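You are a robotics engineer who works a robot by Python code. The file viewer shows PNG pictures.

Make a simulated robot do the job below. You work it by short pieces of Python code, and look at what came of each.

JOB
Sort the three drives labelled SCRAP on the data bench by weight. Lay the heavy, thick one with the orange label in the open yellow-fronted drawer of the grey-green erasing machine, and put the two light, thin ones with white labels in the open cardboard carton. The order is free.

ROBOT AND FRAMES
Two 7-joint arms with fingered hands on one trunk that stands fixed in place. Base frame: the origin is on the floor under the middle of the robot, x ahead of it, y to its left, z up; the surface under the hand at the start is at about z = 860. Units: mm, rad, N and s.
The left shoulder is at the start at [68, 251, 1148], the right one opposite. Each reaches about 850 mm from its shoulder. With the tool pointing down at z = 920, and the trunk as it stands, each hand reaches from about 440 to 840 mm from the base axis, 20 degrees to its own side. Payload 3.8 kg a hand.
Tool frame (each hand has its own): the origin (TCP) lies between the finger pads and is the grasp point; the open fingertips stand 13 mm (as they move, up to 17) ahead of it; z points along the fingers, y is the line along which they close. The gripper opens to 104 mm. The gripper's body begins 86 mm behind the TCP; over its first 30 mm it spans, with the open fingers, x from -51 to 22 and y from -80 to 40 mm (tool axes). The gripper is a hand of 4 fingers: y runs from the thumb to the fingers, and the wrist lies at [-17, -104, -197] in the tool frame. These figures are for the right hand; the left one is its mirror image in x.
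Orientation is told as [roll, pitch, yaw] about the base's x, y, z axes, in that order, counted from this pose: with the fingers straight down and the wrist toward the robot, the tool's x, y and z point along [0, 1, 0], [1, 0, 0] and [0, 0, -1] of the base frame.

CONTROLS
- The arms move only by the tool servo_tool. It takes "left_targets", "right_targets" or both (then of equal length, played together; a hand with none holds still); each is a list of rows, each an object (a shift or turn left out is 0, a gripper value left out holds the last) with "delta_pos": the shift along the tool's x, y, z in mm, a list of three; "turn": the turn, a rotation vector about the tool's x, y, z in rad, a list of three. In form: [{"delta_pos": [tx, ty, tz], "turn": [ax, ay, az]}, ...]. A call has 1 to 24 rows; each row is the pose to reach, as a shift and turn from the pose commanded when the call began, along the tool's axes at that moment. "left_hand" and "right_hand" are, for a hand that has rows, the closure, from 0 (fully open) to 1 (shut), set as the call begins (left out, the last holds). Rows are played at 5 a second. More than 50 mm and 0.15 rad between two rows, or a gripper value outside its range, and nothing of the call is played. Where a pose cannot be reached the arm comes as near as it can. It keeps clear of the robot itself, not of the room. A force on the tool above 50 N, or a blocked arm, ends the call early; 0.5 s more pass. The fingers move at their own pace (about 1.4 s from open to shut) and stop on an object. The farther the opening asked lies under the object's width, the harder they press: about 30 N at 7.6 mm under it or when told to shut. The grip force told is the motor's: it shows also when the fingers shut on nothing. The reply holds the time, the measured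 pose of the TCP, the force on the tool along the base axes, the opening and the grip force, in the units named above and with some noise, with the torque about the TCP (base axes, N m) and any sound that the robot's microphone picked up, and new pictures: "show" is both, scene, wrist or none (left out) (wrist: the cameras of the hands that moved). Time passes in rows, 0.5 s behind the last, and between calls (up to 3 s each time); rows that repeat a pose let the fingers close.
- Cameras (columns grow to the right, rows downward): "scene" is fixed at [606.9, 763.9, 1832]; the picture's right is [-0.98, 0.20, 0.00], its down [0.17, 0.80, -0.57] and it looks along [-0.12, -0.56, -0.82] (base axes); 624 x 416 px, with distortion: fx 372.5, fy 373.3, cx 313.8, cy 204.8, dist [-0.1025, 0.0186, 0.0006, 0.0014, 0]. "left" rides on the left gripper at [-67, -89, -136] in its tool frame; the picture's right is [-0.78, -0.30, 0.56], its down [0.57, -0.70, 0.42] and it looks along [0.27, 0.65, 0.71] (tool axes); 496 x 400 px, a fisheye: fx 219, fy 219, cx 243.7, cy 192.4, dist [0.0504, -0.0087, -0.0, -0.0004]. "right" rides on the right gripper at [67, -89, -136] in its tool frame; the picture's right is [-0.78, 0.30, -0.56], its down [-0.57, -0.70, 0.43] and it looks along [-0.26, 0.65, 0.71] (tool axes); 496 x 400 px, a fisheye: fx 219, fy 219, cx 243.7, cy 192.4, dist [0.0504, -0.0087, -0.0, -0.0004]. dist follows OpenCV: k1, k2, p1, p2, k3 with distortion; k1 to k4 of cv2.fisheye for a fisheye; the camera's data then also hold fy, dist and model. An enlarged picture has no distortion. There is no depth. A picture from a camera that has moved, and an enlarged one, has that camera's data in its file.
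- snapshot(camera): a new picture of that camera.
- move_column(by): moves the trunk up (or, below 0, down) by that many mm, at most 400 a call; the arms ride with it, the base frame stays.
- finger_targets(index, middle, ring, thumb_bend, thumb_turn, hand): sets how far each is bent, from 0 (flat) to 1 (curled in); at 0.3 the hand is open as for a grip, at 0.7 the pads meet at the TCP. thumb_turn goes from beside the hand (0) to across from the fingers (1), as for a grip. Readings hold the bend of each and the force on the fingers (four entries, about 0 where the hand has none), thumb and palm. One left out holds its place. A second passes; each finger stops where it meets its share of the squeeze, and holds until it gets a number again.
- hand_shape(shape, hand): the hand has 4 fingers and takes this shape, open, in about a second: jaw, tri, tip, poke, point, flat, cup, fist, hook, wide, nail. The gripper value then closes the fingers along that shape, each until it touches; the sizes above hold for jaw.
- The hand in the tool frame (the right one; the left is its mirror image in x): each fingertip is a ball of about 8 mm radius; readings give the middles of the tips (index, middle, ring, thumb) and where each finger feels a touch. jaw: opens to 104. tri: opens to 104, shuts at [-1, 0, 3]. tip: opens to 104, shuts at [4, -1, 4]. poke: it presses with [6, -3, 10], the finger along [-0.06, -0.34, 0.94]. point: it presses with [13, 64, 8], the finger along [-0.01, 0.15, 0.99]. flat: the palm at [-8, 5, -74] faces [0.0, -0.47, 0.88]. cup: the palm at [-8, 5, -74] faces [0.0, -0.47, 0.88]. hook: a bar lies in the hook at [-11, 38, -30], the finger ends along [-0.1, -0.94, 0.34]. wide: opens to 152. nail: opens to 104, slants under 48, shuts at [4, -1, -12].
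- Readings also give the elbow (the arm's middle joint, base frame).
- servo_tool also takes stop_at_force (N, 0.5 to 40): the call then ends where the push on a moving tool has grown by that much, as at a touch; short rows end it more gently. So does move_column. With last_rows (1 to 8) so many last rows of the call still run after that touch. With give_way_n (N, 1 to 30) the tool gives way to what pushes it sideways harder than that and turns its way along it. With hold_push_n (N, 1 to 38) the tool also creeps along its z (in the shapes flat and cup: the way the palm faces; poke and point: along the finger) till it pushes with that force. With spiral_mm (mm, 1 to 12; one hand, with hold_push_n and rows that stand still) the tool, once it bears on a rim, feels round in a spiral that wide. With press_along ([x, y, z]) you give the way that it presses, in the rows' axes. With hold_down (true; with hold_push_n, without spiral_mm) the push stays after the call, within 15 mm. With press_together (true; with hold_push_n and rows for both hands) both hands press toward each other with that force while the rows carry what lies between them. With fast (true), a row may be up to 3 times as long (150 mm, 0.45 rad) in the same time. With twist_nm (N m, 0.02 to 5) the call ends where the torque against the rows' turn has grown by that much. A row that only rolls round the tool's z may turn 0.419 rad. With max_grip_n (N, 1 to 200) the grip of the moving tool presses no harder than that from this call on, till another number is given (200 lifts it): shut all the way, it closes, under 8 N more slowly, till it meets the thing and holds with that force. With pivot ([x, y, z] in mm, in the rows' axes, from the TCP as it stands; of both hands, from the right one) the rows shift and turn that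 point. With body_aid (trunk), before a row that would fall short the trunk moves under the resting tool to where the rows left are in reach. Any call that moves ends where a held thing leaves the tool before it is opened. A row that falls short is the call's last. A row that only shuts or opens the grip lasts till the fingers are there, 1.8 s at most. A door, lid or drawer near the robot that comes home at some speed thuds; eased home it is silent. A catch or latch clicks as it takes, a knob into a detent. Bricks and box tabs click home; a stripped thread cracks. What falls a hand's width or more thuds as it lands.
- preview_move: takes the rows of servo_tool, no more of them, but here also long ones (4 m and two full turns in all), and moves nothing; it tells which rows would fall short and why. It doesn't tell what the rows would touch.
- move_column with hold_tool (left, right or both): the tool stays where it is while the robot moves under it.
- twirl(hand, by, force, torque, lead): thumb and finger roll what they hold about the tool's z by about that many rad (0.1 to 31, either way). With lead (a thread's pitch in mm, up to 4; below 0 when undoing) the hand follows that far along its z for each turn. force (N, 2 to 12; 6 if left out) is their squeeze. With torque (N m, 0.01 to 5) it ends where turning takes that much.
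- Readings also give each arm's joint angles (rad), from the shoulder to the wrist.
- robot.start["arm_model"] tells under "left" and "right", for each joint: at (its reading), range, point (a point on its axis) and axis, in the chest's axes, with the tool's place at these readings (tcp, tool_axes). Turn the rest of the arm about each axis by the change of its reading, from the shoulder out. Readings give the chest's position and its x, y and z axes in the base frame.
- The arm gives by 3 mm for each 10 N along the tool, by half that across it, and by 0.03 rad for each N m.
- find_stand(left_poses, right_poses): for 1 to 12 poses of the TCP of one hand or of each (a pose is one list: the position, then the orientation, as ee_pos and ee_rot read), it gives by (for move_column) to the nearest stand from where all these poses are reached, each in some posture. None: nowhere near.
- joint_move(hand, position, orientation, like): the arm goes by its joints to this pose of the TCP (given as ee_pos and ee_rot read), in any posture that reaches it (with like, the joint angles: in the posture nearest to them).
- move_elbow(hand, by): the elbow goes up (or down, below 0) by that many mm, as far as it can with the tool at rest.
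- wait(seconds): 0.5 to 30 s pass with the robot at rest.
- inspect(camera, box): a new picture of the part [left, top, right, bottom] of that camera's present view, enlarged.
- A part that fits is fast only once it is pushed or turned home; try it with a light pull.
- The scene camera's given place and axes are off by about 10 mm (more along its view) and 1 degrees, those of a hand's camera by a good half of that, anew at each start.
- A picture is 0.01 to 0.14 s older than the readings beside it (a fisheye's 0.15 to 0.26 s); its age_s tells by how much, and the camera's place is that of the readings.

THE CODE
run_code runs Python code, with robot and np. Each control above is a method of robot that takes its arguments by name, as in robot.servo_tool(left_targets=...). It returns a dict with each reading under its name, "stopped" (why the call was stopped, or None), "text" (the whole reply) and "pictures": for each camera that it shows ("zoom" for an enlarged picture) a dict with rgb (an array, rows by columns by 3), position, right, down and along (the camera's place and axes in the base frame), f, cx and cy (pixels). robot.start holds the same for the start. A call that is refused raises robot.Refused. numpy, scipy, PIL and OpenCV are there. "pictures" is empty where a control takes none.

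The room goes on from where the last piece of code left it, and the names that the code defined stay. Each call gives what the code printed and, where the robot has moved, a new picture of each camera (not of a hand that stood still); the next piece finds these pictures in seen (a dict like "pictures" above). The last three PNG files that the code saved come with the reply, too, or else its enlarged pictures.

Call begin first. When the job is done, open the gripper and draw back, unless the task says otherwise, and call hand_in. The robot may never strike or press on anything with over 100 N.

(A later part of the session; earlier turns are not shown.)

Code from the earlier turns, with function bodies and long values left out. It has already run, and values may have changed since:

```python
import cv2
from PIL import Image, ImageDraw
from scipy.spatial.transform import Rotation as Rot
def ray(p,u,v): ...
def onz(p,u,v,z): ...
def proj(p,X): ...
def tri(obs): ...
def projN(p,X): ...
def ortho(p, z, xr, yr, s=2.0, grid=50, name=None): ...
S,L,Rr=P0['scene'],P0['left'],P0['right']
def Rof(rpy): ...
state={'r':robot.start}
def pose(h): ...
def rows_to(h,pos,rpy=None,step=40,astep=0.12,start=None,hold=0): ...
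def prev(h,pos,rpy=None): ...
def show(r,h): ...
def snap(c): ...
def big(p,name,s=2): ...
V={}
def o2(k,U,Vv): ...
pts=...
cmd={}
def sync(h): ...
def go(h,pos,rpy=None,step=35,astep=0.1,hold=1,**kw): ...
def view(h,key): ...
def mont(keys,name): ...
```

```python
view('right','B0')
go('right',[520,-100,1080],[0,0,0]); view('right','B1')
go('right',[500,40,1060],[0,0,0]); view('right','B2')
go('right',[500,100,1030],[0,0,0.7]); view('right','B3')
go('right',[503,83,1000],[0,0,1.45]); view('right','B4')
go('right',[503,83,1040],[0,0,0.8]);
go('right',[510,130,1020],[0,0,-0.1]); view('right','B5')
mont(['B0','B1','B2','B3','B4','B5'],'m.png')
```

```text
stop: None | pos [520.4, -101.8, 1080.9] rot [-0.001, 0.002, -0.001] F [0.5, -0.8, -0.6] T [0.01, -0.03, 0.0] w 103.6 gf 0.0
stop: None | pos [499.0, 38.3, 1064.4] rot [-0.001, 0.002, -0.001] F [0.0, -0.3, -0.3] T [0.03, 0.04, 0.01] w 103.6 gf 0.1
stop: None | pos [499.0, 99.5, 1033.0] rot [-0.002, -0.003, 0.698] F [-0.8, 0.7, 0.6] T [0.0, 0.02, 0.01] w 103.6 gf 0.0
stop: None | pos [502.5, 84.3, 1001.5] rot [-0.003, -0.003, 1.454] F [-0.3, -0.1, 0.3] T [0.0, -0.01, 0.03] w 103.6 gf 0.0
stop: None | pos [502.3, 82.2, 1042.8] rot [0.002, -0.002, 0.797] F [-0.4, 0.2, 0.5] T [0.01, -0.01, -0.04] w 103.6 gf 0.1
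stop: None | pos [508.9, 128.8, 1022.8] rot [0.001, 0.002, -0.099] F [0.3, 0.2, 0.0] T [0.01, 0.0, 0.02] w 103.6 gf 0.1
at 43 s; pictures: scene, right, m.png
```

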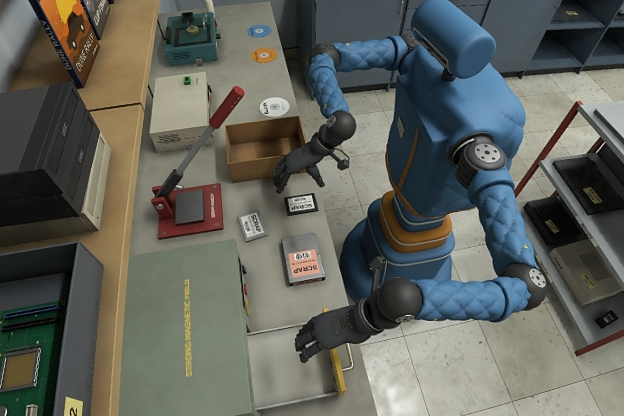

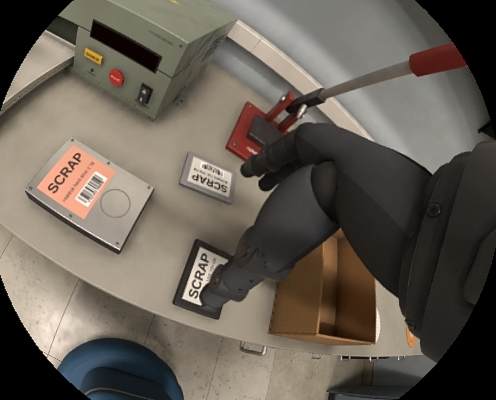

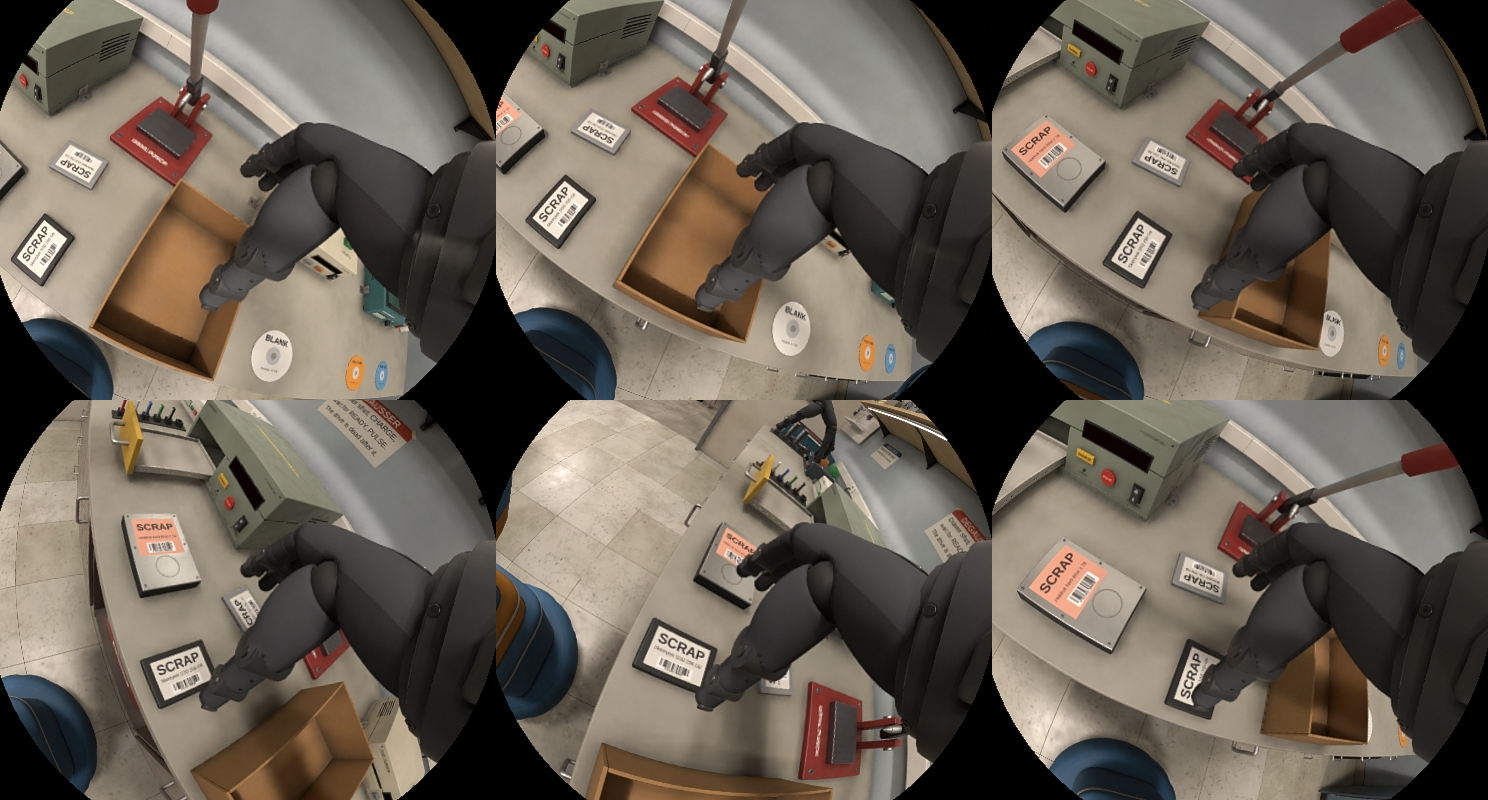

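```python
from scipy.optimize import least_squares
V['S0']=dict(S); V['S0']['hand']='scene'
V['L0']=dict(L); V['R0']=dict(Rr); V['R0']['hand']='right'
for k in ['L0','L1','L2','L3']: V[k]=dict(V[k]); V[k]['hand']='left'
corr={'left':np.zeros(6),'right':np.zeros(6),'scene':np.zeros(6)}
def C(p,hand=None,cr=None):
    cr=corr if cr is None else cr
    c=cr[hand or p['hand']]
    M=np.stack([p['right'],p['down'],p['along']],1).astype(float)
    U,_,Vt=np.linalg.svd(M); M=U@Vt
    q=dict(p); q['position']=np.array(p['position'])+M@c[:3]
    M2=M@Rot.from_rotvec(c[3:]).as_matrix()
    q['right'],q['down'],q['along']=M2.T
    return q
LM={'hdd':([535,295,886],(38,36),'A1',['A1','A2','A3','A4','A5','A6','L0','L1','L2','B2','B3','B5','S0']),
    'grey':([665,135,867],(32,44),'B2',['A1','A2','A3','A4','A5','A6','L0','L1','L2','B0','B1','B2','B5','S0']),
    'black':([503,85,867],(46,32),'B2',['A1','A2','A3','A4','L0','B0','B1','B2','B3','B4','S0']),
    'punch':([785,35,872],(20,60),'A4',['A1','A2','A3','A4','L0','L2','B0','B1','S0']),
    'blank':([520,-345,861],(45,45),'B1',['B0','B1','S0'])}
X={k:np.array(v[0],float) for k,v in LM.items()}
def patch(p,c,hx,hy,s=2):
    im=ortho(p,c[2],(c[0]-hx,c[0]+hx),(c[1]-hy,c[1]+hy),s=s,grid=0)
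    return cv2.GaussianBlur(cv2.cvtColor(im,cv2.COLOR_RGB2GRAY).astype(np.float32),(0,0),1.5)
def match(srch):
    obs=[]
    for k,(c0,(hx,hy),ref,vs) in LM.items():
        c=X[k]; T=patch(C(V[ref]),c,hx,hy)
        for vk in vs:
            p=C(V[vk]); I=patch(p,c,hx+srch,hy+srch)
            m=cv2.matchTemplate(I,T,cv2.TM_CCOEFF_NORMED); _,mx,_,(j,i)=cv2.minMaxLoc(m)
            if mx<0.6 or i in(0,m.shape[0]-1) or j in (0,m.shape[1]-1): print('skip',k,vk,round(mx,2)); continue
            di=0.5*(m[i-1,j]-m[i+1,j])/(m[i-1,j]-2*m[i,j]+m[i+1,j]); dj=0.5*(m[i,j-1]-m[i,j+1])/(m[i,j-1]-2*m[i,j]+m[i,j+1])
            Xo=c+np.array([srch-(i+di)/2,srch-(j+dj)/2,0])
            obs.append((k,vk,proj(p,Xo)))
    return obs
def solve(obs):
    ks=list(X); hs=['left','right','scene']
    def unp(x): return {h:x[6*i:6*i+6]*np.array([1,1,1,1e-3,1e-3,1e-3]) for i,h in enumerate(hs)},{k:x[18+3*i:21+3*i] for i,k in enumerate(ks)}
    def f(x):
        cr,XX=unp(x); cams={vk:C(V[vk],cr=cr) for vk in set(o[1] for o in obs)}
        res=[(proj(cams[vk],XX[k])-uv)/0.5 for k,vk,uv in obs]
        res+=[x[0:3]/5,x[3:6]/10,x[6:9]/5,x[9:12]/10,x[12:15]/12,x[15:18]/17]
        return np.concatenate(res)
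    x0=np.concatenate([corr[h]*np.array([1,1,1,1e3,1e3,1e3]) for h in hs]+[X[k] for k in ks])
    s=least_squares(f,x0,loss='soft_l1'); cr,XX=unp(s.x)
    corr.update(cr); X.update(XX)
    sd=np.sqrt(np.diag(np.linalg.inv(s.jac.T@s.jac)))
    print('rms px',np.sqrt(np.mean(s.fun[:-18]**2))*0.5); print(s.x[:18].reshape(3,6)); print(XX); print('sd',sd)
    return s
for sr in (25,12,8):
    obs=match(sr); s=solve(obs)
for o,e in zip(obs,s.fun[:-18].reshape(-1,2)*0.5):
    if np.linalg.norm(e)>0.8: print(o[0],o[1],e)
```

```text
skip hdd A4 0.52
rms px 0.39028120624158275
[[  1.7  -5.    3.4  -9.8  -3.1  -3.5]
 [  6.9   8.2  -1.8   0.4  -2.4   4.4]
 [  3.1   0.7  -4.7   7.3   3.5 -14.3]]
{'hdd': array([536.9, 292.6, 889.6]), 'grey': array([658. , 126.2, 873.1]), 'black': array([497.6,  77.3, 873. ]), 'punch': array([781.6,  41.2, 877.8]), 'blank': array([ 514.1, -349.9,  863.5])}
sd [2.7 2.2 3.4 2.9 2.6 2.1 3.3 2.7 3.4 4.8 5.7 3.1 8.7 8.1 7.3 6.8 7.5 5.7
 0.6 0.6 4.7 0.9 0.7 4.8 0.6 0.6 4.7 1.5 1.  4.9 1.7 5.9 8.4]
skip hdd A4 0.5
rms px 0.3922747629558213
[[  1.6  -5.1   3.5 -10.1  -2.9  -3.6]
 [  6.9   8.4  -1.6   0.9  -2.7   4.7]
 [  2.3  -0.1  -4.8   6.6   4.1 -13.7]]
{'hdd': array([537. , 291.9, 889.7]), 'grey': array([659. , 126.2, 873.1]), 'black': array([498.3,  77.6, 873. ]), 'punch': array([781.6,  41.2, 877.8]), 'blank': array([ 514.5, -349.5,  862.4])}
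sd [2.7 2.2 3.4 2.9 2.6 2.1 3.3 2.7 3.4 4.7 5.7 3.1 8.6 8.  7.3 6.8 7.4 5.7
 0.6 0.6 4.6 0.9 0.7 4.8 0.6 0.6 4.7 1.5 1.  4.9 1.7 6.  8.4]
skip hdd A4 0.5
rms px 0.3914123561711171
[[  1.6  -5.1   3.5 -10.1  -2.8  -3.6]
 [  7.    8.4  -1.6   0.9  -2.8   4.7]
 [  2.3  -0.1  -4.8   6.6   4.2 -13.7]]
{'hdd': array([537.2, 291.2, 889.7]), 'grey': array([660. , 126.2, 873.2]), 'black': array([498.9,  77.9, 873.1]), 'punch': array([781.6,  41. , 877.9]), 'blank': array([ 514.5, -348.5,  862.3])}
sd [2.7 2.2 3.4 2.9 2.6 2.1 3.3 2.7 3.4 4.7 5.7 3.1 8.6 8.1 7.3 6.8 7.4 5.7
 0.6 0.6 4.6 0.9 0.7 4.8 0.6 0.6 4.7 1.5 1.  4.9 1.7 5.9 8.4]
hdd A3 [-0.8  1.5]
hdd B2 [-0.1 -0.8]
grey A3 [-0.3  0.8]
grey B1 [-0.9 -0.2]
black A3 [-0.2  1.2]
black B1 [-0.8 -0.4]
at 43 s; pictures: none, as the robot has not moved
```

```python
a=ortho(C(V['A1']),889.7,(460,620),(180,380),s=3,grid=20)
b=ortho(C(V['B5']),889.7,(460,620),(180,380),s=3,grid=20)
Image.fromarray(np.hstack([a,b])).save('a.png')
a=ortho(C(V['A4']),873,(430,730),(20,200),s=3,grid=20)
b=ortho(C(V['B2']),873,(430,730),(20,200),s=3,grid=20)
Image.fromarray(np.hstack([a,b])).save('b.png')
a=ortho(C(V['A6']),910,(480,760),(440,680),s=2.5,grid=20)
b=ortho(C(V['S0']),910,(480,760),(440,680),s=2.5,grid=20)
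Image.fromarray(np.hstack([a,b])).save('c.png')
for k,v in pts.items(): print(k,*tri([(C(p,'left'),u,w) for p,u,w in v]))
```

```text
hdd screw far-right [571.9 213.1 892.3] [0.5, 0.2, 0.4]
hdd screw far-left [574.5 341.9 885.6] [1.6, 1.2, 1.1]
hdd screw near-left [486.3 343.1 887.4] [0.6, 1.1, 0.8]
hdd screw near-right [482.3 211.8 891.6] [0.5, 0.5]
machine screw [ 698.9  279.3 1023.1] [0.6, 0.5, 1.0]
red button [696.5 359.8 918.4] [0.4, 0.7, 1.0]
tray far-right [721.3 473.2 909.2] [3.3, 2.6, 5.9]
tray far-left [731.  648.4 905.8] [0.2, 0.2]
front top left [511.  656.2 965.1] [1.2, 0.6, 0.6]
front top right [511.8 464.4 969.3] [1.3, 1.4, 0.4]
front bottom right [502.7 465.3 885.8] [1.9, 1.9]
punch screw [763.4 117.3 880.5] [0.3, 0.8, 1.0]
grey ssd near-left [620.1 174.5 870.3] [0.5, 0.9, 1.0]
machine foot [698.1 273.8 879.5] [1.3, 1.4, 0.7]
at 43 s; pictures: a.png, b.png, c.png
```

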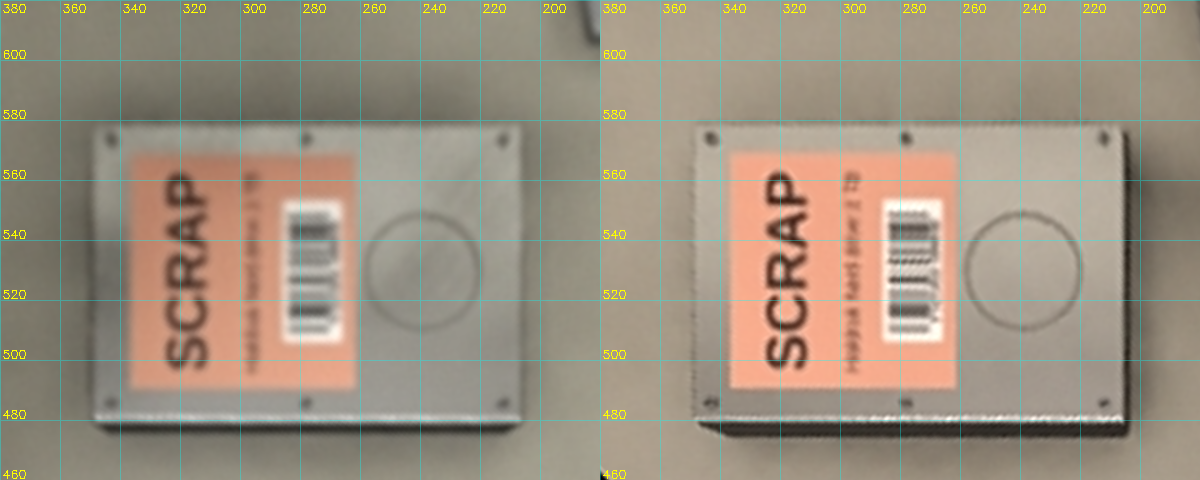

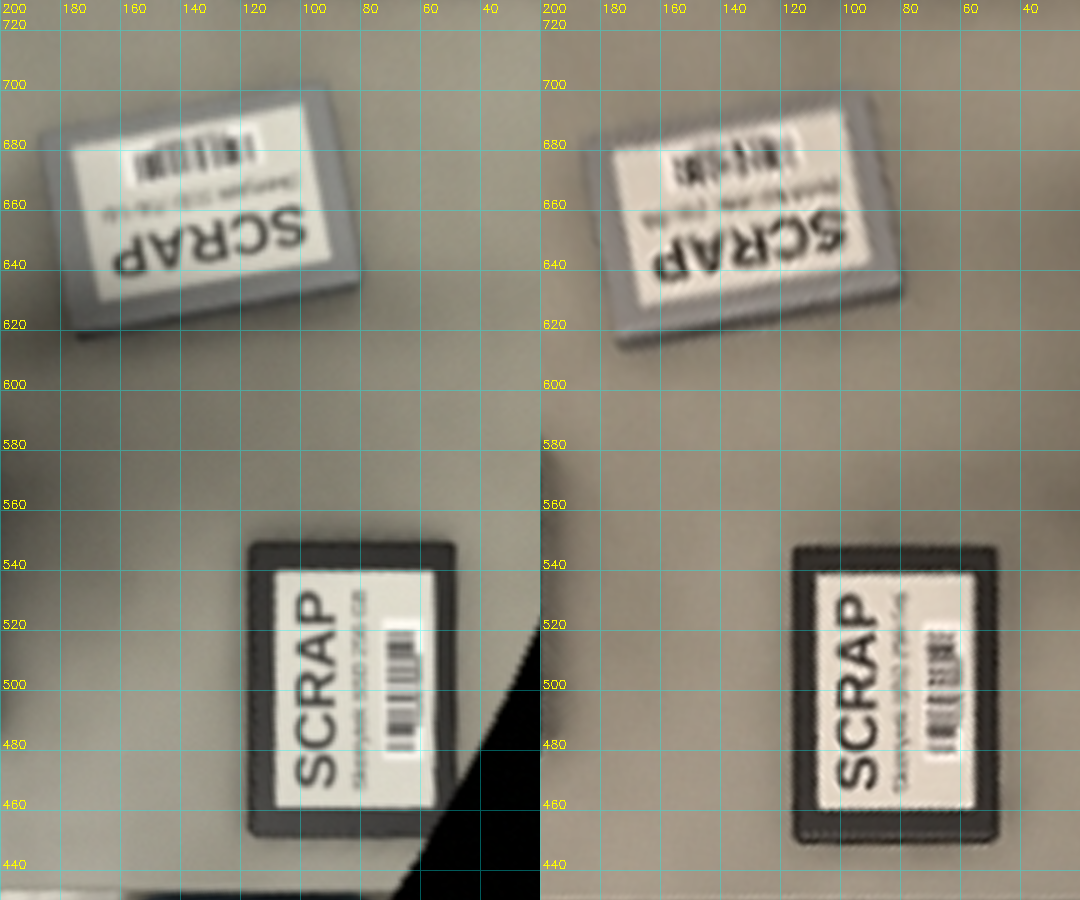

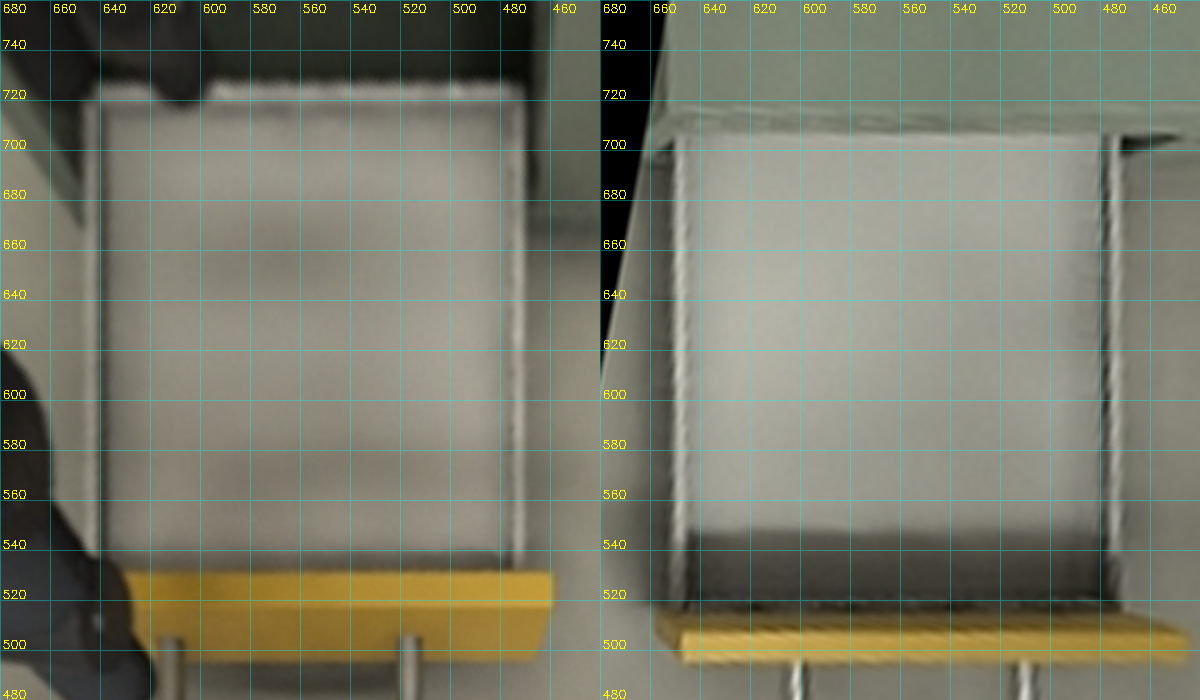

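```python
def grip(h,c,n=4,**kw):
    r=robot.servo_tool(**{h+'_targets':[{'delta_pos':[0,0,0]}]*n,h+'_hand':c},**kw); state['r']=r
    print(c,'stop',r['stopped'],'w',r[h+'_width'],'gf',r[h+'_finger_force'],'tips',r[h+'_fingertips'],'ff',r[h+'_finger forces'],'F',r[h+'_ft_force'],'pos',r[h+'_ee_pos']); return r
go('right',[500,83,1000],[0,0,0.8])
go('right',[499.5,82.5,960],[0,0,np.pi/2])
for c in (0.15,0.25,0.33,0.4,0.13): grip('right',c)
r=robot.hand_shape(shape='wide',hand='left'); print(r['left_fingertips'],r['left_width'])
for c in (0.15,0.25,0.33,0.38,0.15): grip('left',c)
```

```text
stop: None | pos [500.0, 83.0, 1002.3] rot [0.0, -0.006, 0.802] F [-0.3, -0.4, -0.4] T [0.03, 0.0, -0.01] w 103.6 gf 0.0
stop: None | pos [499.5, 81.1, 963.0] rot [0.001, 0.002, 1.569] F [-0.3, 0.1, 0.3] T [0.0, 0.01, -0.02] w 103.6 gf 0.0
0.15 stop None w 88.4 gf 0.1 tips [[12.1, 50.2, 2.8], [-11.3, 51.6, 3.7], [-34.1, 52.0, 0.7], [-0.1, -52.6, 2.7]] ff [0.0, 0.0, 0.0, 0.1, 0.0, 0.1] F [-0.1, -0.1, -0.1] pos [499.5, 81.2, 962.8]
0.25 stop None w 79.4 gf 0.0 tips [[10.9, 46.0, 4.4], [-10.9, 47.4, 4.0], [-33.4, 46.6, -0.1], [-0.1, -46.9, 4.0]] ff [0.0, 0.0, 0.1, 0.1, 0.1, 0.1] F [0.6, 0.3, -0.3] pos [499.5, 81.2, 962.8]
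0.33 stop None w 72.0 gf 0.1 tips [[9.9, 43.3, 4.1], [-12.1, 42.8, 3.9], [-33.1, 43.6, 0.2], [-0.5, -43.8, 2.1]] ff [0.0, 0.0, 0.0, 0.0, 0.0, 0.1] F [-0.5, 0.0, -0.6] pos [499.5, 81.2, 962.8]
0.4 stop None w 64.0 gf 0.1 tips [[10.2, 38.4, 4.2], [-11.5, 39.7, 4.1], [-33.6, 39.7, -0.5], [0.2, -39.1, 2.7]] ff [0.1, 0.0, 0.0, 0.0, 0.0, 0.0] F [0.1, 0.4, 0.6] pos [499.5, 81.2, 962.8]
0.13 stop None w 91.3 gf 0.1 tips [[11.8, 52.5, 3.9], [-11.2, 52.8, 3.3], [-34.1, 52.2, 2.4], [-0.6, -53.7, 3.7]] ff [0.0, 0.0, 0.0, 0.1, 0.1, 0.0] F [0.0, 0.0, -0.5] pos [499.5, 81.2, 962.8]
[[-15.5, 82.2, -14.0], [11.2, 80.8, -11.3], [37.2, 81.1, -13.4], [-0.3, -83.5, -13.2]] 150.4
0.15 stop None w 128.3 gf 0.1 tips [[-13.8, 71.8, -5.0], [11.1, 71.6, -4.3], [35.6, 71.8, -7.5], [-0.1, -72.9, -5.0]] ff [0.1, 0.0, 0.0, 0.0, 0.0, 0.0] F [-0.4, -0.8, -0.5] pos [522.9, 558.8, 1058.6]
0.25 stop None w 115.1 gf 0.1 tips [[-13.0, 63.6, -0.9], [11.1, 64.6, 0.9], [35.0, 65.9, -2.0], [-0.3, -64.7, -1.3]] ff [0.0, 0.0, 0.0, 0.0, 0.1, 0.0] F [0.4, 0.2, -0.2] pos [522.9, 558.8, 1058.6]
0.33 stop None w 102.5 gf 0.1 tips [[-12.2, 57.9, 2.8], [10.8, 58.0, 4.5], [34.9, 58.4, -0.3], [0.8, -59.3, 1.3]] ff [0.0, 0.0, 0.1, 0.0, 0.0, 0.0] F [-0.3, 0.1, -0.6] pos [522.9, 558.8, 1058.6]
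0.38 stop None w 96.0 gf 0.2 tips [[-10.1, 51.0, 5.5], [11.0, 54.8, 4.1], [33.7, 54.3, 0.6], [-0.1, -56.0, 2.9]] ff [0.0, 0.1, 0.0, 0.0, 0.0, 0.1] F [0.1, -0.2, 0.2] pos [522.9, 558.8, 1058.6]
0.15 stop None w 128.9 gf 0.1 tips [[-14.3, 71.4, -5.6], [10.6, 71.7, -4.2], [35.6, 72.9, -7.4], [0.0, -70.9, -3.6]] ff [0.0, 0.0, 0.0, 0.1, 0.1, 0.1] F [0.6, -0.4, 0.3] pos [522.9, 558.8, 1058.6]
at 63 s; pictures: scene, right, left
```

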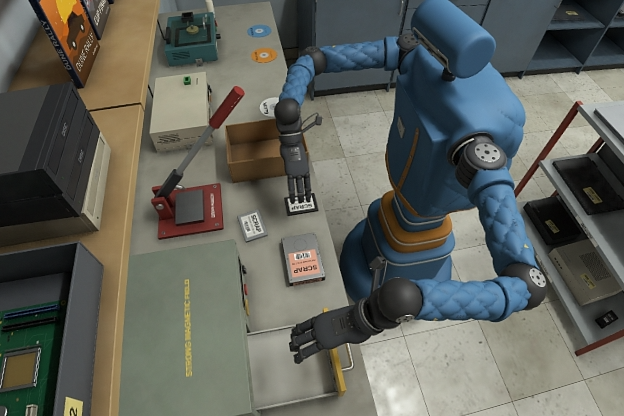

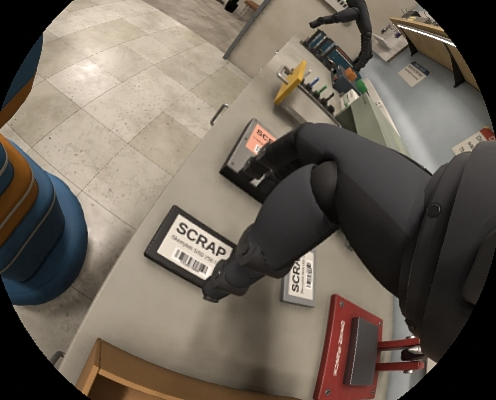

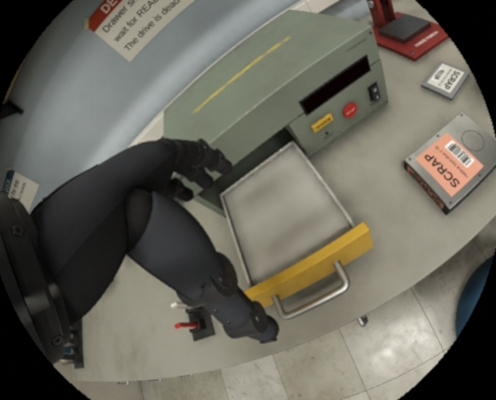

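```python
sync('right')
go('right',[499.5,82.5,895],[0,0,np.pi/2],step=25,stop_at_force=5)
p=view('right','B6')
def draw(p,Xs,name,s=2):
    im=Image.fromarray(p['rgb']).resize((p['rgb'].shape[1]*s,p['rgb'].shape[0]*s),Image.BICUBIC); d=ImageDraw.Draw(im)
    for Xp in Xs:
        u,v=(proj(p,Xp)+0.5)*s; d.ellipse([u-3,v-3,u+3,v+3],outline=(0,255,0))
    im.save(name)
def tipsW(h):
    pp,R=pose(h); return [pp+R@np.array(t) for t in state['r'][h+'_fingertips']]
print(tipsW('right'))
draw(C(p),tipsW('right')+[[499.5+a*50,82.5+b*35,870] for a in(-1,1) for b in (-1,1)],'a.png')
```

```text
stop: None | pos [500.6, 82.8, 896.0] rot [0.001, 0.002, 1.569] F [-0.3, 0.4, 0.4] T [0.0, 0.02, 0.01] w 91.3 gf 0.2
[array([488.8, 135.3, 892.4]), array([511.8, 135.6, 893. ]), array([534.7, 134.9, 893.9]), array([501. ,  29.1, 892.8])]
at 67 s; pictures: scene, right, a.png
```

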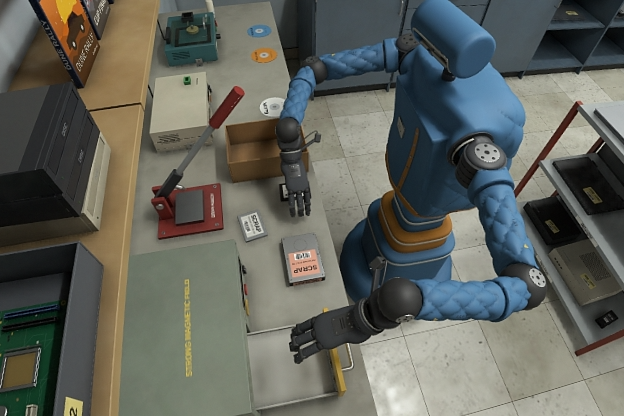

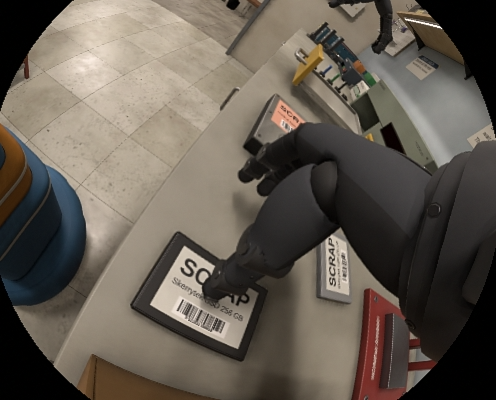

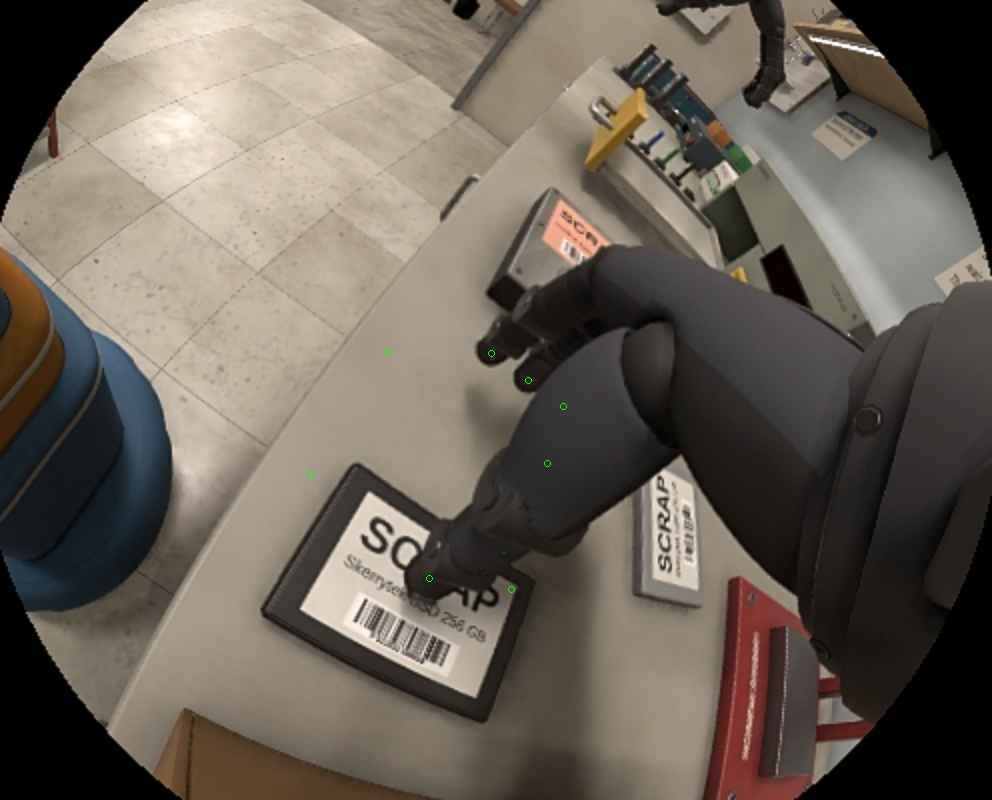

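```python
print(state['r']['text'])
go('right',[499.5,82.5,1000],[0,0,np.pi/2],step=25,stop_at_force=8)
p=view('right','B7'); print(state['r']['text'][-400:])
a=ortho(C(V['B6']),870,(420,740),(-60,200),s=2,grid=20)
b=ortho(C(V['B7']),870,(420,740),(-60,200),s=2,grid=20)
Image.fromarray(np.hstack([a,b])).save('a.png')
z=robot.inspect(camera='scene',box=[210,140,350,260])
Image.fromarray(z['pictures']['zoom']['rgb']).save('b.png')
```

```text
time: 67.2
left_ee_pos: [522.9, 558.8, 1058.6]
left_ee_rot: [-0.004, 0.0, 0.003]
left_ft_force: [-0.6, -0.2, 0.1]
left_mean force: [0.0, -0.1, 0.23]
left_wrist_torque: [-0.03, 0.0, 0.0]
left_width: 128.9
left_finger_force: 0.1
left_shape: wide
left_bend: [0.23, 0.23, 0.22, 0.0, 0.97]
left_finger forces: [0.0, 0.0, 0.0, 0.0, 0.0, 0.0]
left_fingertips: [[-14.3, 71.4, -5.6], [10.6, 71.7, -4.2], [35.6, 72.9, -7.4], [0.0, -70.9, -3.6]]
left_joint angles: [1.651, 1.456, -1.185, 1.545, 1.503, -1.264, 0.086]
left_elbow: [129.8, 567.1, 1163.3]
right_ee_pos: [500.5, 82.8, 896.4]
right_ee_rot: [0.001, 0.002, 1.569]
right_ft_force: [-0.3, -0.1, -0.3]
right_mean force: [-0.15, 0.03, -0.22]
right_wrist_torque: [-0.03, -0.02, 0.01]
right_width: 91.3
right_finger_force: 0.1
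right_shape: jaw
right_bend: [0.35, 0.35, 0.36, 0.35, 0.98]
right_finger forces: [0.0, 0.1, 0.1, 0.0, 0.1, 0.0]
right_fingertips: [[11.8, 52.5, 3.9], [-11.2, 52.8, 3.3], [-34.1, 52.2, 2.4], [-0.6, -53.7, 3.7]]
right_joint angles: [1.503, 0.218, -1.478, 1.449, 1.623, -0.993, -0.422]
right_elbow: [385.5, -291.0, 1091.5]
trunk travel left (down, up): [-305.0, 451.0]
chest position: [49.8, 1.6, 1153.9]
chest axes: [[0.9917, -0.0002, -0.1287], [0.0, 1.0, -0.0017], [0.1287, 0.0017, 0.9917]]
stop: None | pos [497.9, 83.7, 1000.2] rot [-0.002, -0.001, 1.576] F [-0.8, -0.2, -0.6] T [0.0, 0.01, -0.04] w 91.3 gf 0.1
0, 0.0, 0.0, 0.0, 0.0]
right_fingertips: [[11.8, 52.5, 3.9], [-11.2, 52.8, 3.3], [-34.1, 52.2, 2.4], [-0.6, -53.7, 3.7]]
right_joint angles: [1.656, 0.216, -1.372, 1.464, 1.728, -1.143, -0.365]
right_elbow: [387.7, -289.9, 1146.4]
trunk travel left (down, up): [-305.0, 451.0]
chest position: [49.6, 1.6, 1154.5]
chest axes: [[0.9917, -0.0002, -0.1282], [0.0, 1.0, -0.0017], [0.1282, 0.0017, 0.9917]]
at 73 s; pictures: scene, right, a.png, b.png
```

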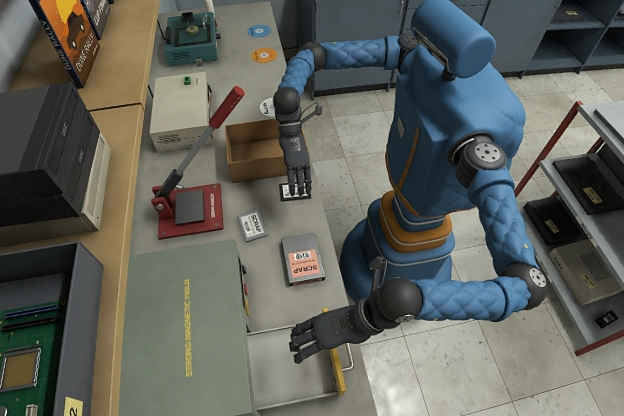

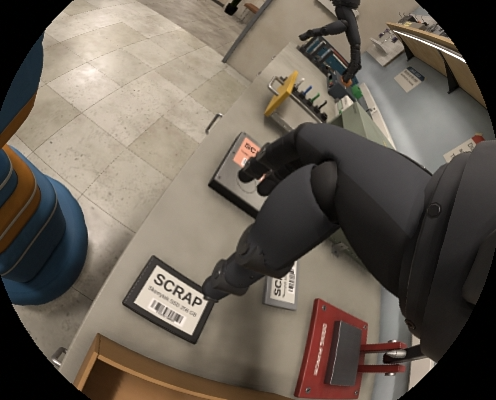

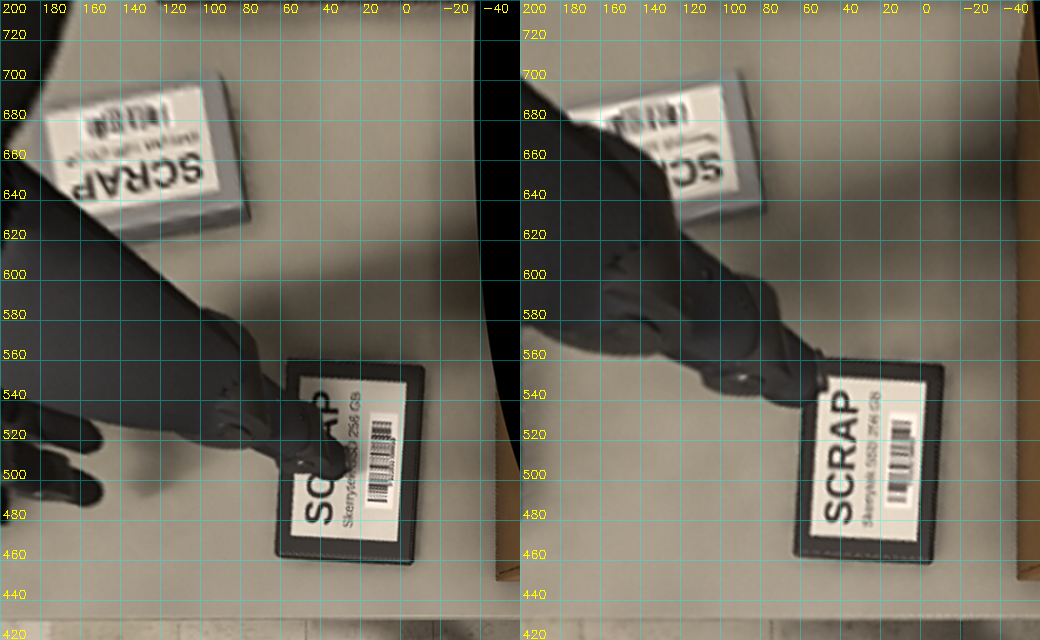

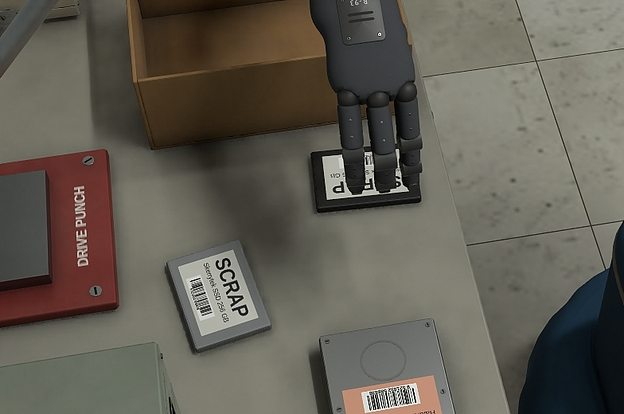

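```python
for z in (955,):
    ims=[ortho(C(V[k]),z,(430,730),(-250,-10),s=2,grid=20) for k in ('B0','B3','S0')]
    Image.fromarray(np.hstack(ims)).save('a.png')
ims=[ortho(C(V[k]),863,(430,730),(-250,-10),s=2,grid=20) for k in ('B0','B1','S0')]
Image.fromarray(np.hstack(ims)).save('b.png')
```

```text
at 73 s; pictures: a.png, b.png
```

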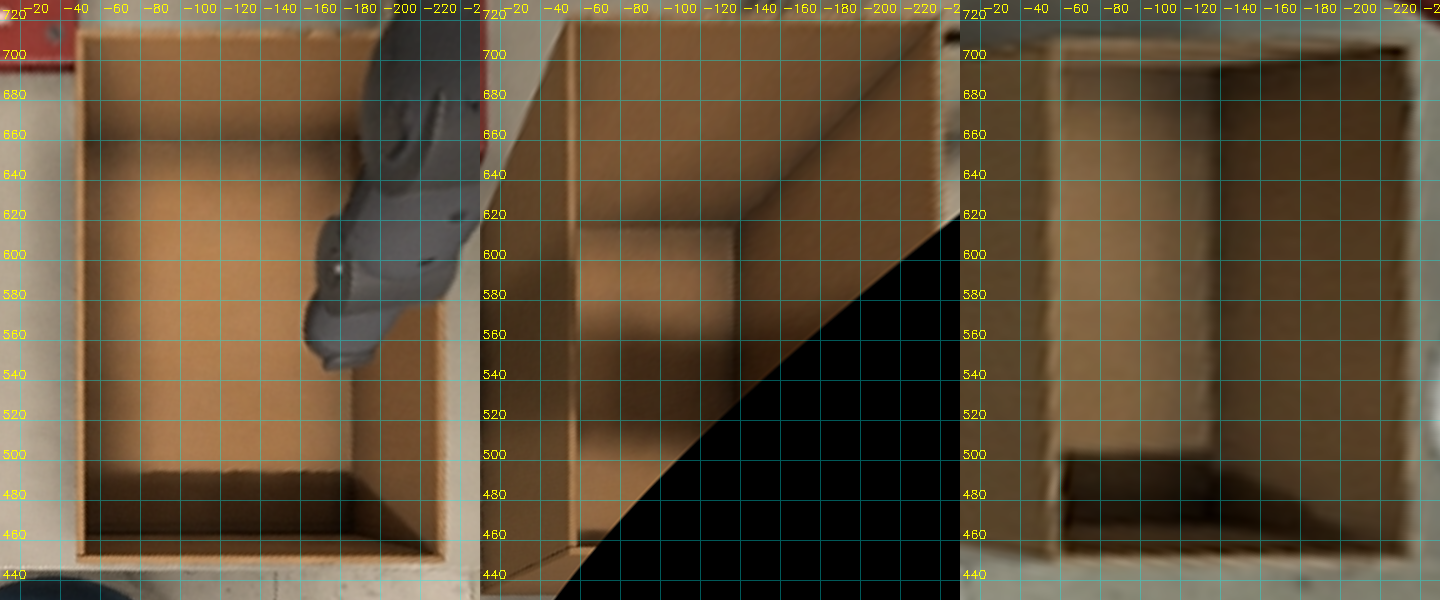

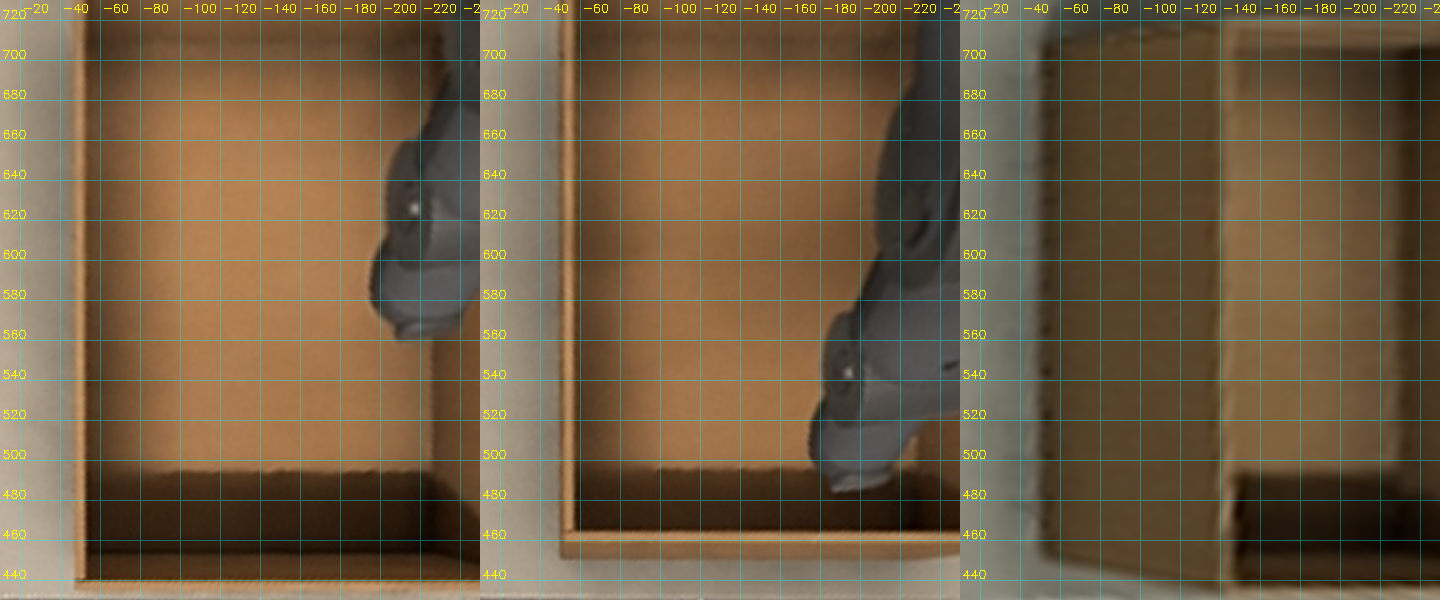

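```python
go('right',[505,70,1010],[0,0,0.7])
go('right',[510,35,990],[0,-0.015,-0.055])
r=robot.hand_shape(shape='wide',hand='right')
for c in (0.25,0.345,0.2): grip('right',c)
sync('right')
go('right',[510,35,900],[0,-0.015,-0.055],step=25,stop_at_force=5)
p=view('right','B8')
def rect(c,ang,lx,ly,z):
    u=np.array([np.cos(ang),np.sin(ang)]);v=np.array([-u[1],u[0]])
    return [list(np.array(c)+a*lx/2*u+b*ly/2*v)+[z] for a in(-1,1) for b in (-1,1)]
print(tipsW('right'))
draw(C(p),tipsW('right')+rect([509.5,24.8],-0.055,100,70,870),'a.png')
ortho(C(p),870,(420,620),(-60,120),s=3,grid=20,name='b.png')
```

```text
stop: None | pos [503.6, 69.5, 1009.5] rot [0.001, -0.002, 0.702] F [0.0, -0.1, 1.0] T [0.01, 0.02, 0.01] w 91.3 gf 0.0
stop: None | pos [509.9, 35.6, 989.9] rot [0.003, -0.018, -0.052] F [0.0, -0.5, 0.4] T [0.02, -0.02, -0.02] w 91.3 gf 0.1
0.25 stop None w 114.6 gf 0.2 tips [[13.2, 64.4, 0.5], [-11.1, 64.4, 1.6], [-34.8, 65.6, -2.7], [0.0, -65.1, -0.4]] ff [0.0, 0.0, 0.0, 0.0, 0.0, 0.0] F [0.5, 1.0, -0.3] pos [510.1, 35.5, 990.1]
0.345 stop None w 100.5 gf 0.0 tips [[12.2, 56.8, 2.9], [-10.8, 57.9, 3.2], [-35.1, 57.2, 0.2], [0.0, -58.1, 1.9]] ff [0.0, 0.1, 0.0, 0.0, 0.0, 0.0] F [-0.3, -0.1, -0.4] pos [510.1, 35.5, 990.1]
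0.2 stop None w 123.3 gf 0.1 tips [[13.4, 67.1, -1.7], [-11.5, 68.3, -1.7], [-36.6, 67.6, -5.4], [-0.3, -69.0, -2.9]] ff [0.1, 0.1, 0.1, 0.0, 0.0, 0.0] F [0.7, -1.0, 0.2] pos [510.1, 35.5, 990.1]
stop: None | pos [508.5, 35.0, 900.4] rot [0.003, -0.017, -0.052] F [0.0, -0.8, 0.0] T [0.0, -0.01, -0.01] w 123.3 gf 0.1
[array([576.1,  45.1, 903.6]), array([576. ,  20.2, 903.5]), array([573.9,  -4.9, 907.1]), array([439.4,  38.5, 902.4])]
at 89 s; pictures: scene, right, a.png, b.png
```

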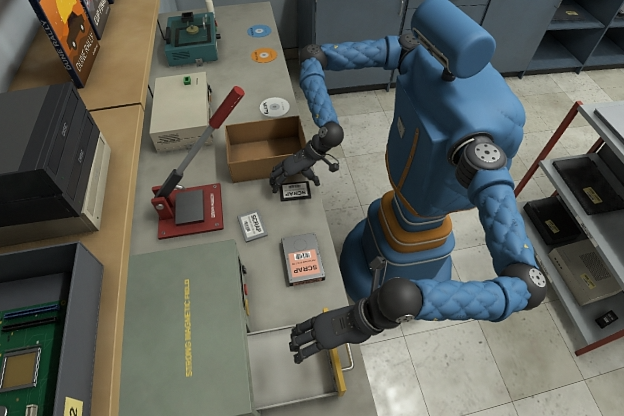

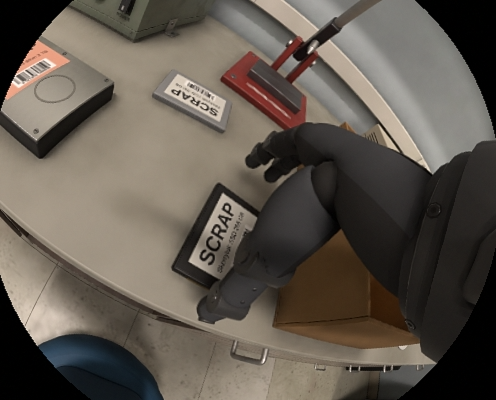

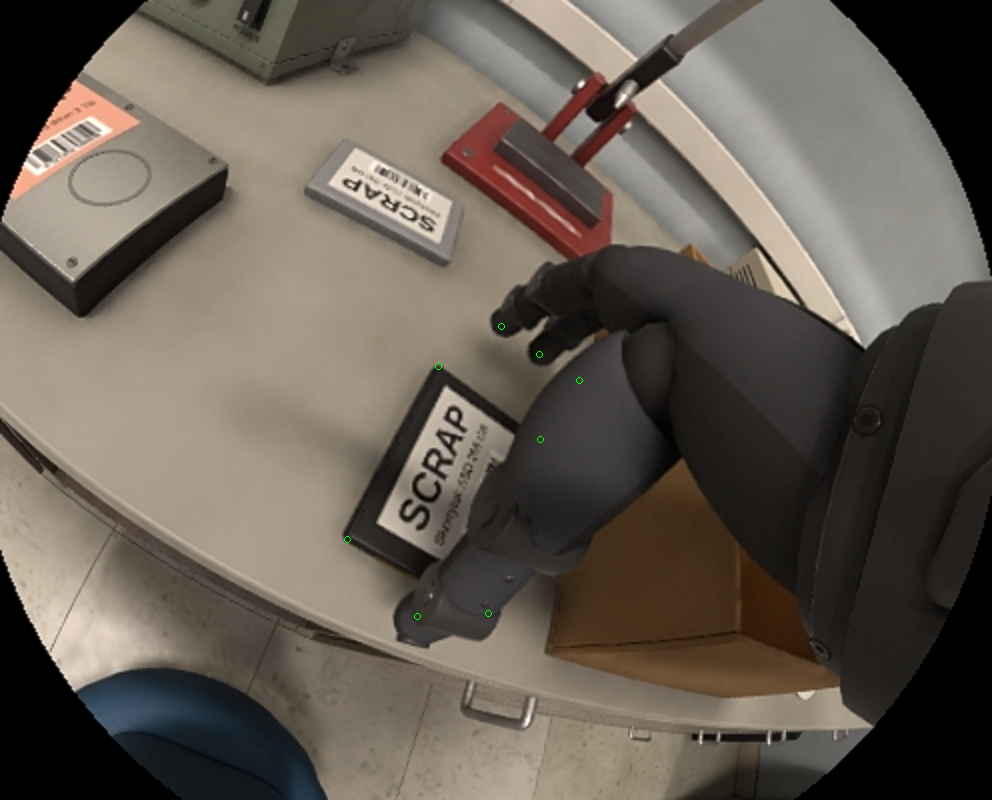

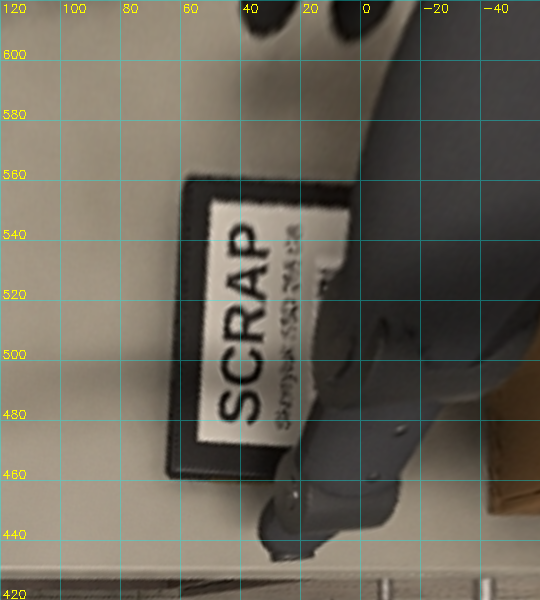

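```python
grip('right',0.265)
go('right',[512.3,36.5,882],None,step=10,stop_at_force=3)
r=go('right',[512.3,36.5,862],None,step=2,stop_at_force=2.5)
r=sync('right'); print(r['right_ee_pos'],r['right_mean force'],r['right_finger forces'],tipsW('right'))
```

```text
0.265 stop None w 111.4 gf 0.1 tips [[12.9, 62.3, 1.4], [-11.4, 64.9, 2.2], [-34.9, 61.7, -2.0], [0.3, -64.0, -0.8]] ff [0.1, 0.1, 0.0, 0.0, 0.0, 0.0] F [0.9, -0.7, 0.7] pos [508.4, 35.2, 900.7]
stop: None | pos [510.4, 36.7, 882.1] rot [0.003, -0.017, -0.052] F [0.2, 1.0, 0.3] T [0.0, -0.01, 0.02] w 111.8 gf 0.0
stop: stopped in row 9 (right hand): the force on the tool changed by as much as was asked; the commanded pose now lies on the row's line, as far along as the tool got | pos [509.5, 37.9, 868.4] rot [0.001, -0.019, -0.053] F [-0.1, 0.4, 2.0] T [-0.05, -0.09, -0.02] w 110.9 gf 0.2
time: 94.2
left_ee_pos: [522.9, 558.7, 1058.6]
left_ee_rot: [-0.004, 0.0, 0.003]
left_ft_force: [0.4, -0.2, -0.6]
left_wrist_torque: [-0.03, -0.03, -0.01]
left_width: 128.9
left_finger_force: 0.0
left_shape: wide
left_bend: [0.23, 0.23, 0.22, 0.0, 0.97]
left_finger forces: [0.0, 0.1, 0.1, 0.0, 0.0, 0.0]
left_fingertips: [[-14.3, 71.4, -5.6], [10.6, 71.7, -4.2], [35.6, 72.9, -7.4], [0.0, -70.9, -3.6]]
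left_joint angles: [1.646, 1.456, -1.189, 1.543, 1.501, -1.257, 0.087]
left_elbow: [132.4, 567.6, 1161.7]
right_ee_pos: [509.5, 37.9, 868.4]
right_ee_rot: [0.001, -0.019, -0.053]
right_ft_force: [-0.1, 0.4, 2.0]
right_wrist_torque: [-0.05, -0.09, -0.02]
right_width: 110.9
right_finger_force: 0.2
right_shape: wide
right_bend: [0.29, 0.28, 0.28, 0.4, 0.97]
right_finger forces: [0.0, 2.0, 0.1, 0.1, 0.1, 0.0]
right_fingertips: [[12.9, 62.3, 1.4], [-11.4, 64.9, 2.2], [-34.9, 61.7, -2.0], [0.3, -64.0, -0.8]]
right_touch: [-, [-10.0, 67.4, 10.2], -, -]
right_joint angles: [1.648, 0.141, -1.796, 1.766, 0.812, -1.473, 1.801]
right_elbow: [389.6, -265.8, 1131.7]
right joints allow a turn about the tool's z of: [1.745, -1.222]
trunk travel left (down, up): [-307.0, 450.0]
chest position: [50.5, 2.9, 1156.3]
chest axes: [[0.9919, -0.0002, -0.1269], [0.0, 1.0, -0.0018], [0.1269, 0.0017, 0.9919]]
stopped in row 9 (right hand): the force on the tool changed by as much as was asked; the commanded pose now lies on the row's line, as far along as the tool got
[512.0, 36.9, 869.1] [0.08, 0.19, 2.37] [0.0, 1.2, 0.1, 0.1, 0.1, 0.0] [array([574.9,  46.7, 868.8]), array([576.3,  22.3, 868. ]), array([571.8,  -1. , 872.1]), array([448.1,  40.4, 868.8])]
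at 95 s; pictures: scene, right
```

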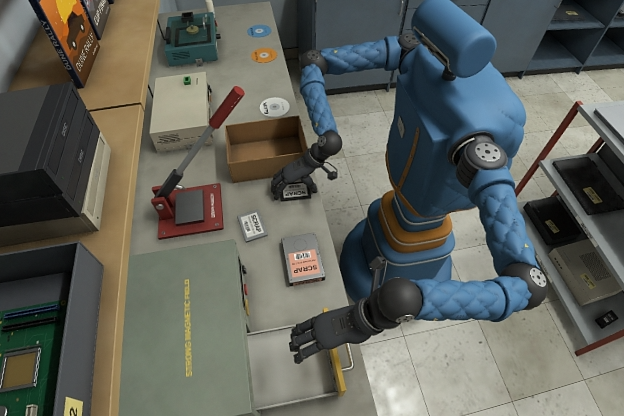

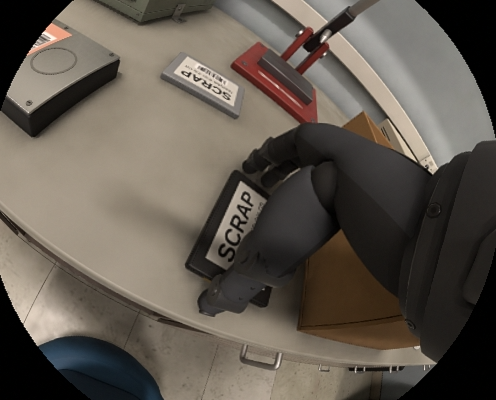

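```python
def rel(h,d,n=1,hold=1,**kw):
    # shift along base axes from the commanded pose
    R=pose(h)[1]; dd=R.T@np.array(d,float)
    rows=[{'delta_pos':(dd*i/n).tolist()} for i in range(1,n+1)]; rows+=[rows[-1]]*hold
    r=robot.servo_tool(**{h+'_targets':rows},**kw); state['r']=r; show(r,h); cmd.pop(h,None)
    print('   ff',r[h+'_finger forces'],'touch',r.get(h+'_touch'),[l for l in r['text'].split('\n') if 'sound' in l.lower() or 'heard' in l.lower()]); return r
rel('right',[-1,0,1.7])
r=grip('right',0.6,n=8,max_grip_n=12); print(r.get('right_touch'),tipsW('right'))
```

```text
stop: None | pos [510.3, 36.6, 869.1] rot [0.001, -0.015, -0.052] F [0.5, 0.2, 0.8] T [0.01, -0.01, -0.01] w 110.8 gf 0.1
   ff [0.0, 0.0, 0.1, 0.0, 0.0, 0.1] touch None []
0.6 stop None w 95.9 gf 12.3 tips [[11.9, 53.6, 4.8], [-10.9, 54.6, 3.7], [-33.6, 54.4, -0.5], [-0.3, -58.6, 2.1]] ff [8.0, 4.0, 1.5, 0.1, 12.7, 0.0] F [-0.6, -0.7, 4.1] pos [509.9, 36.7, 872.8]
[[11.8, 49.1, 3.5], [-10.5, 48.5, 4.1], [-34.2, 47.6, 4.2], [-0.1, -50.9, 1.2]] [array([564.1,  45.8, 868.9]), array([563.9,  23. , 870. ]), array([562.5,   0.3, 874.1]), array([451.4,  39.5, 869.7])]
at 98 s; pictures: scene, right
```

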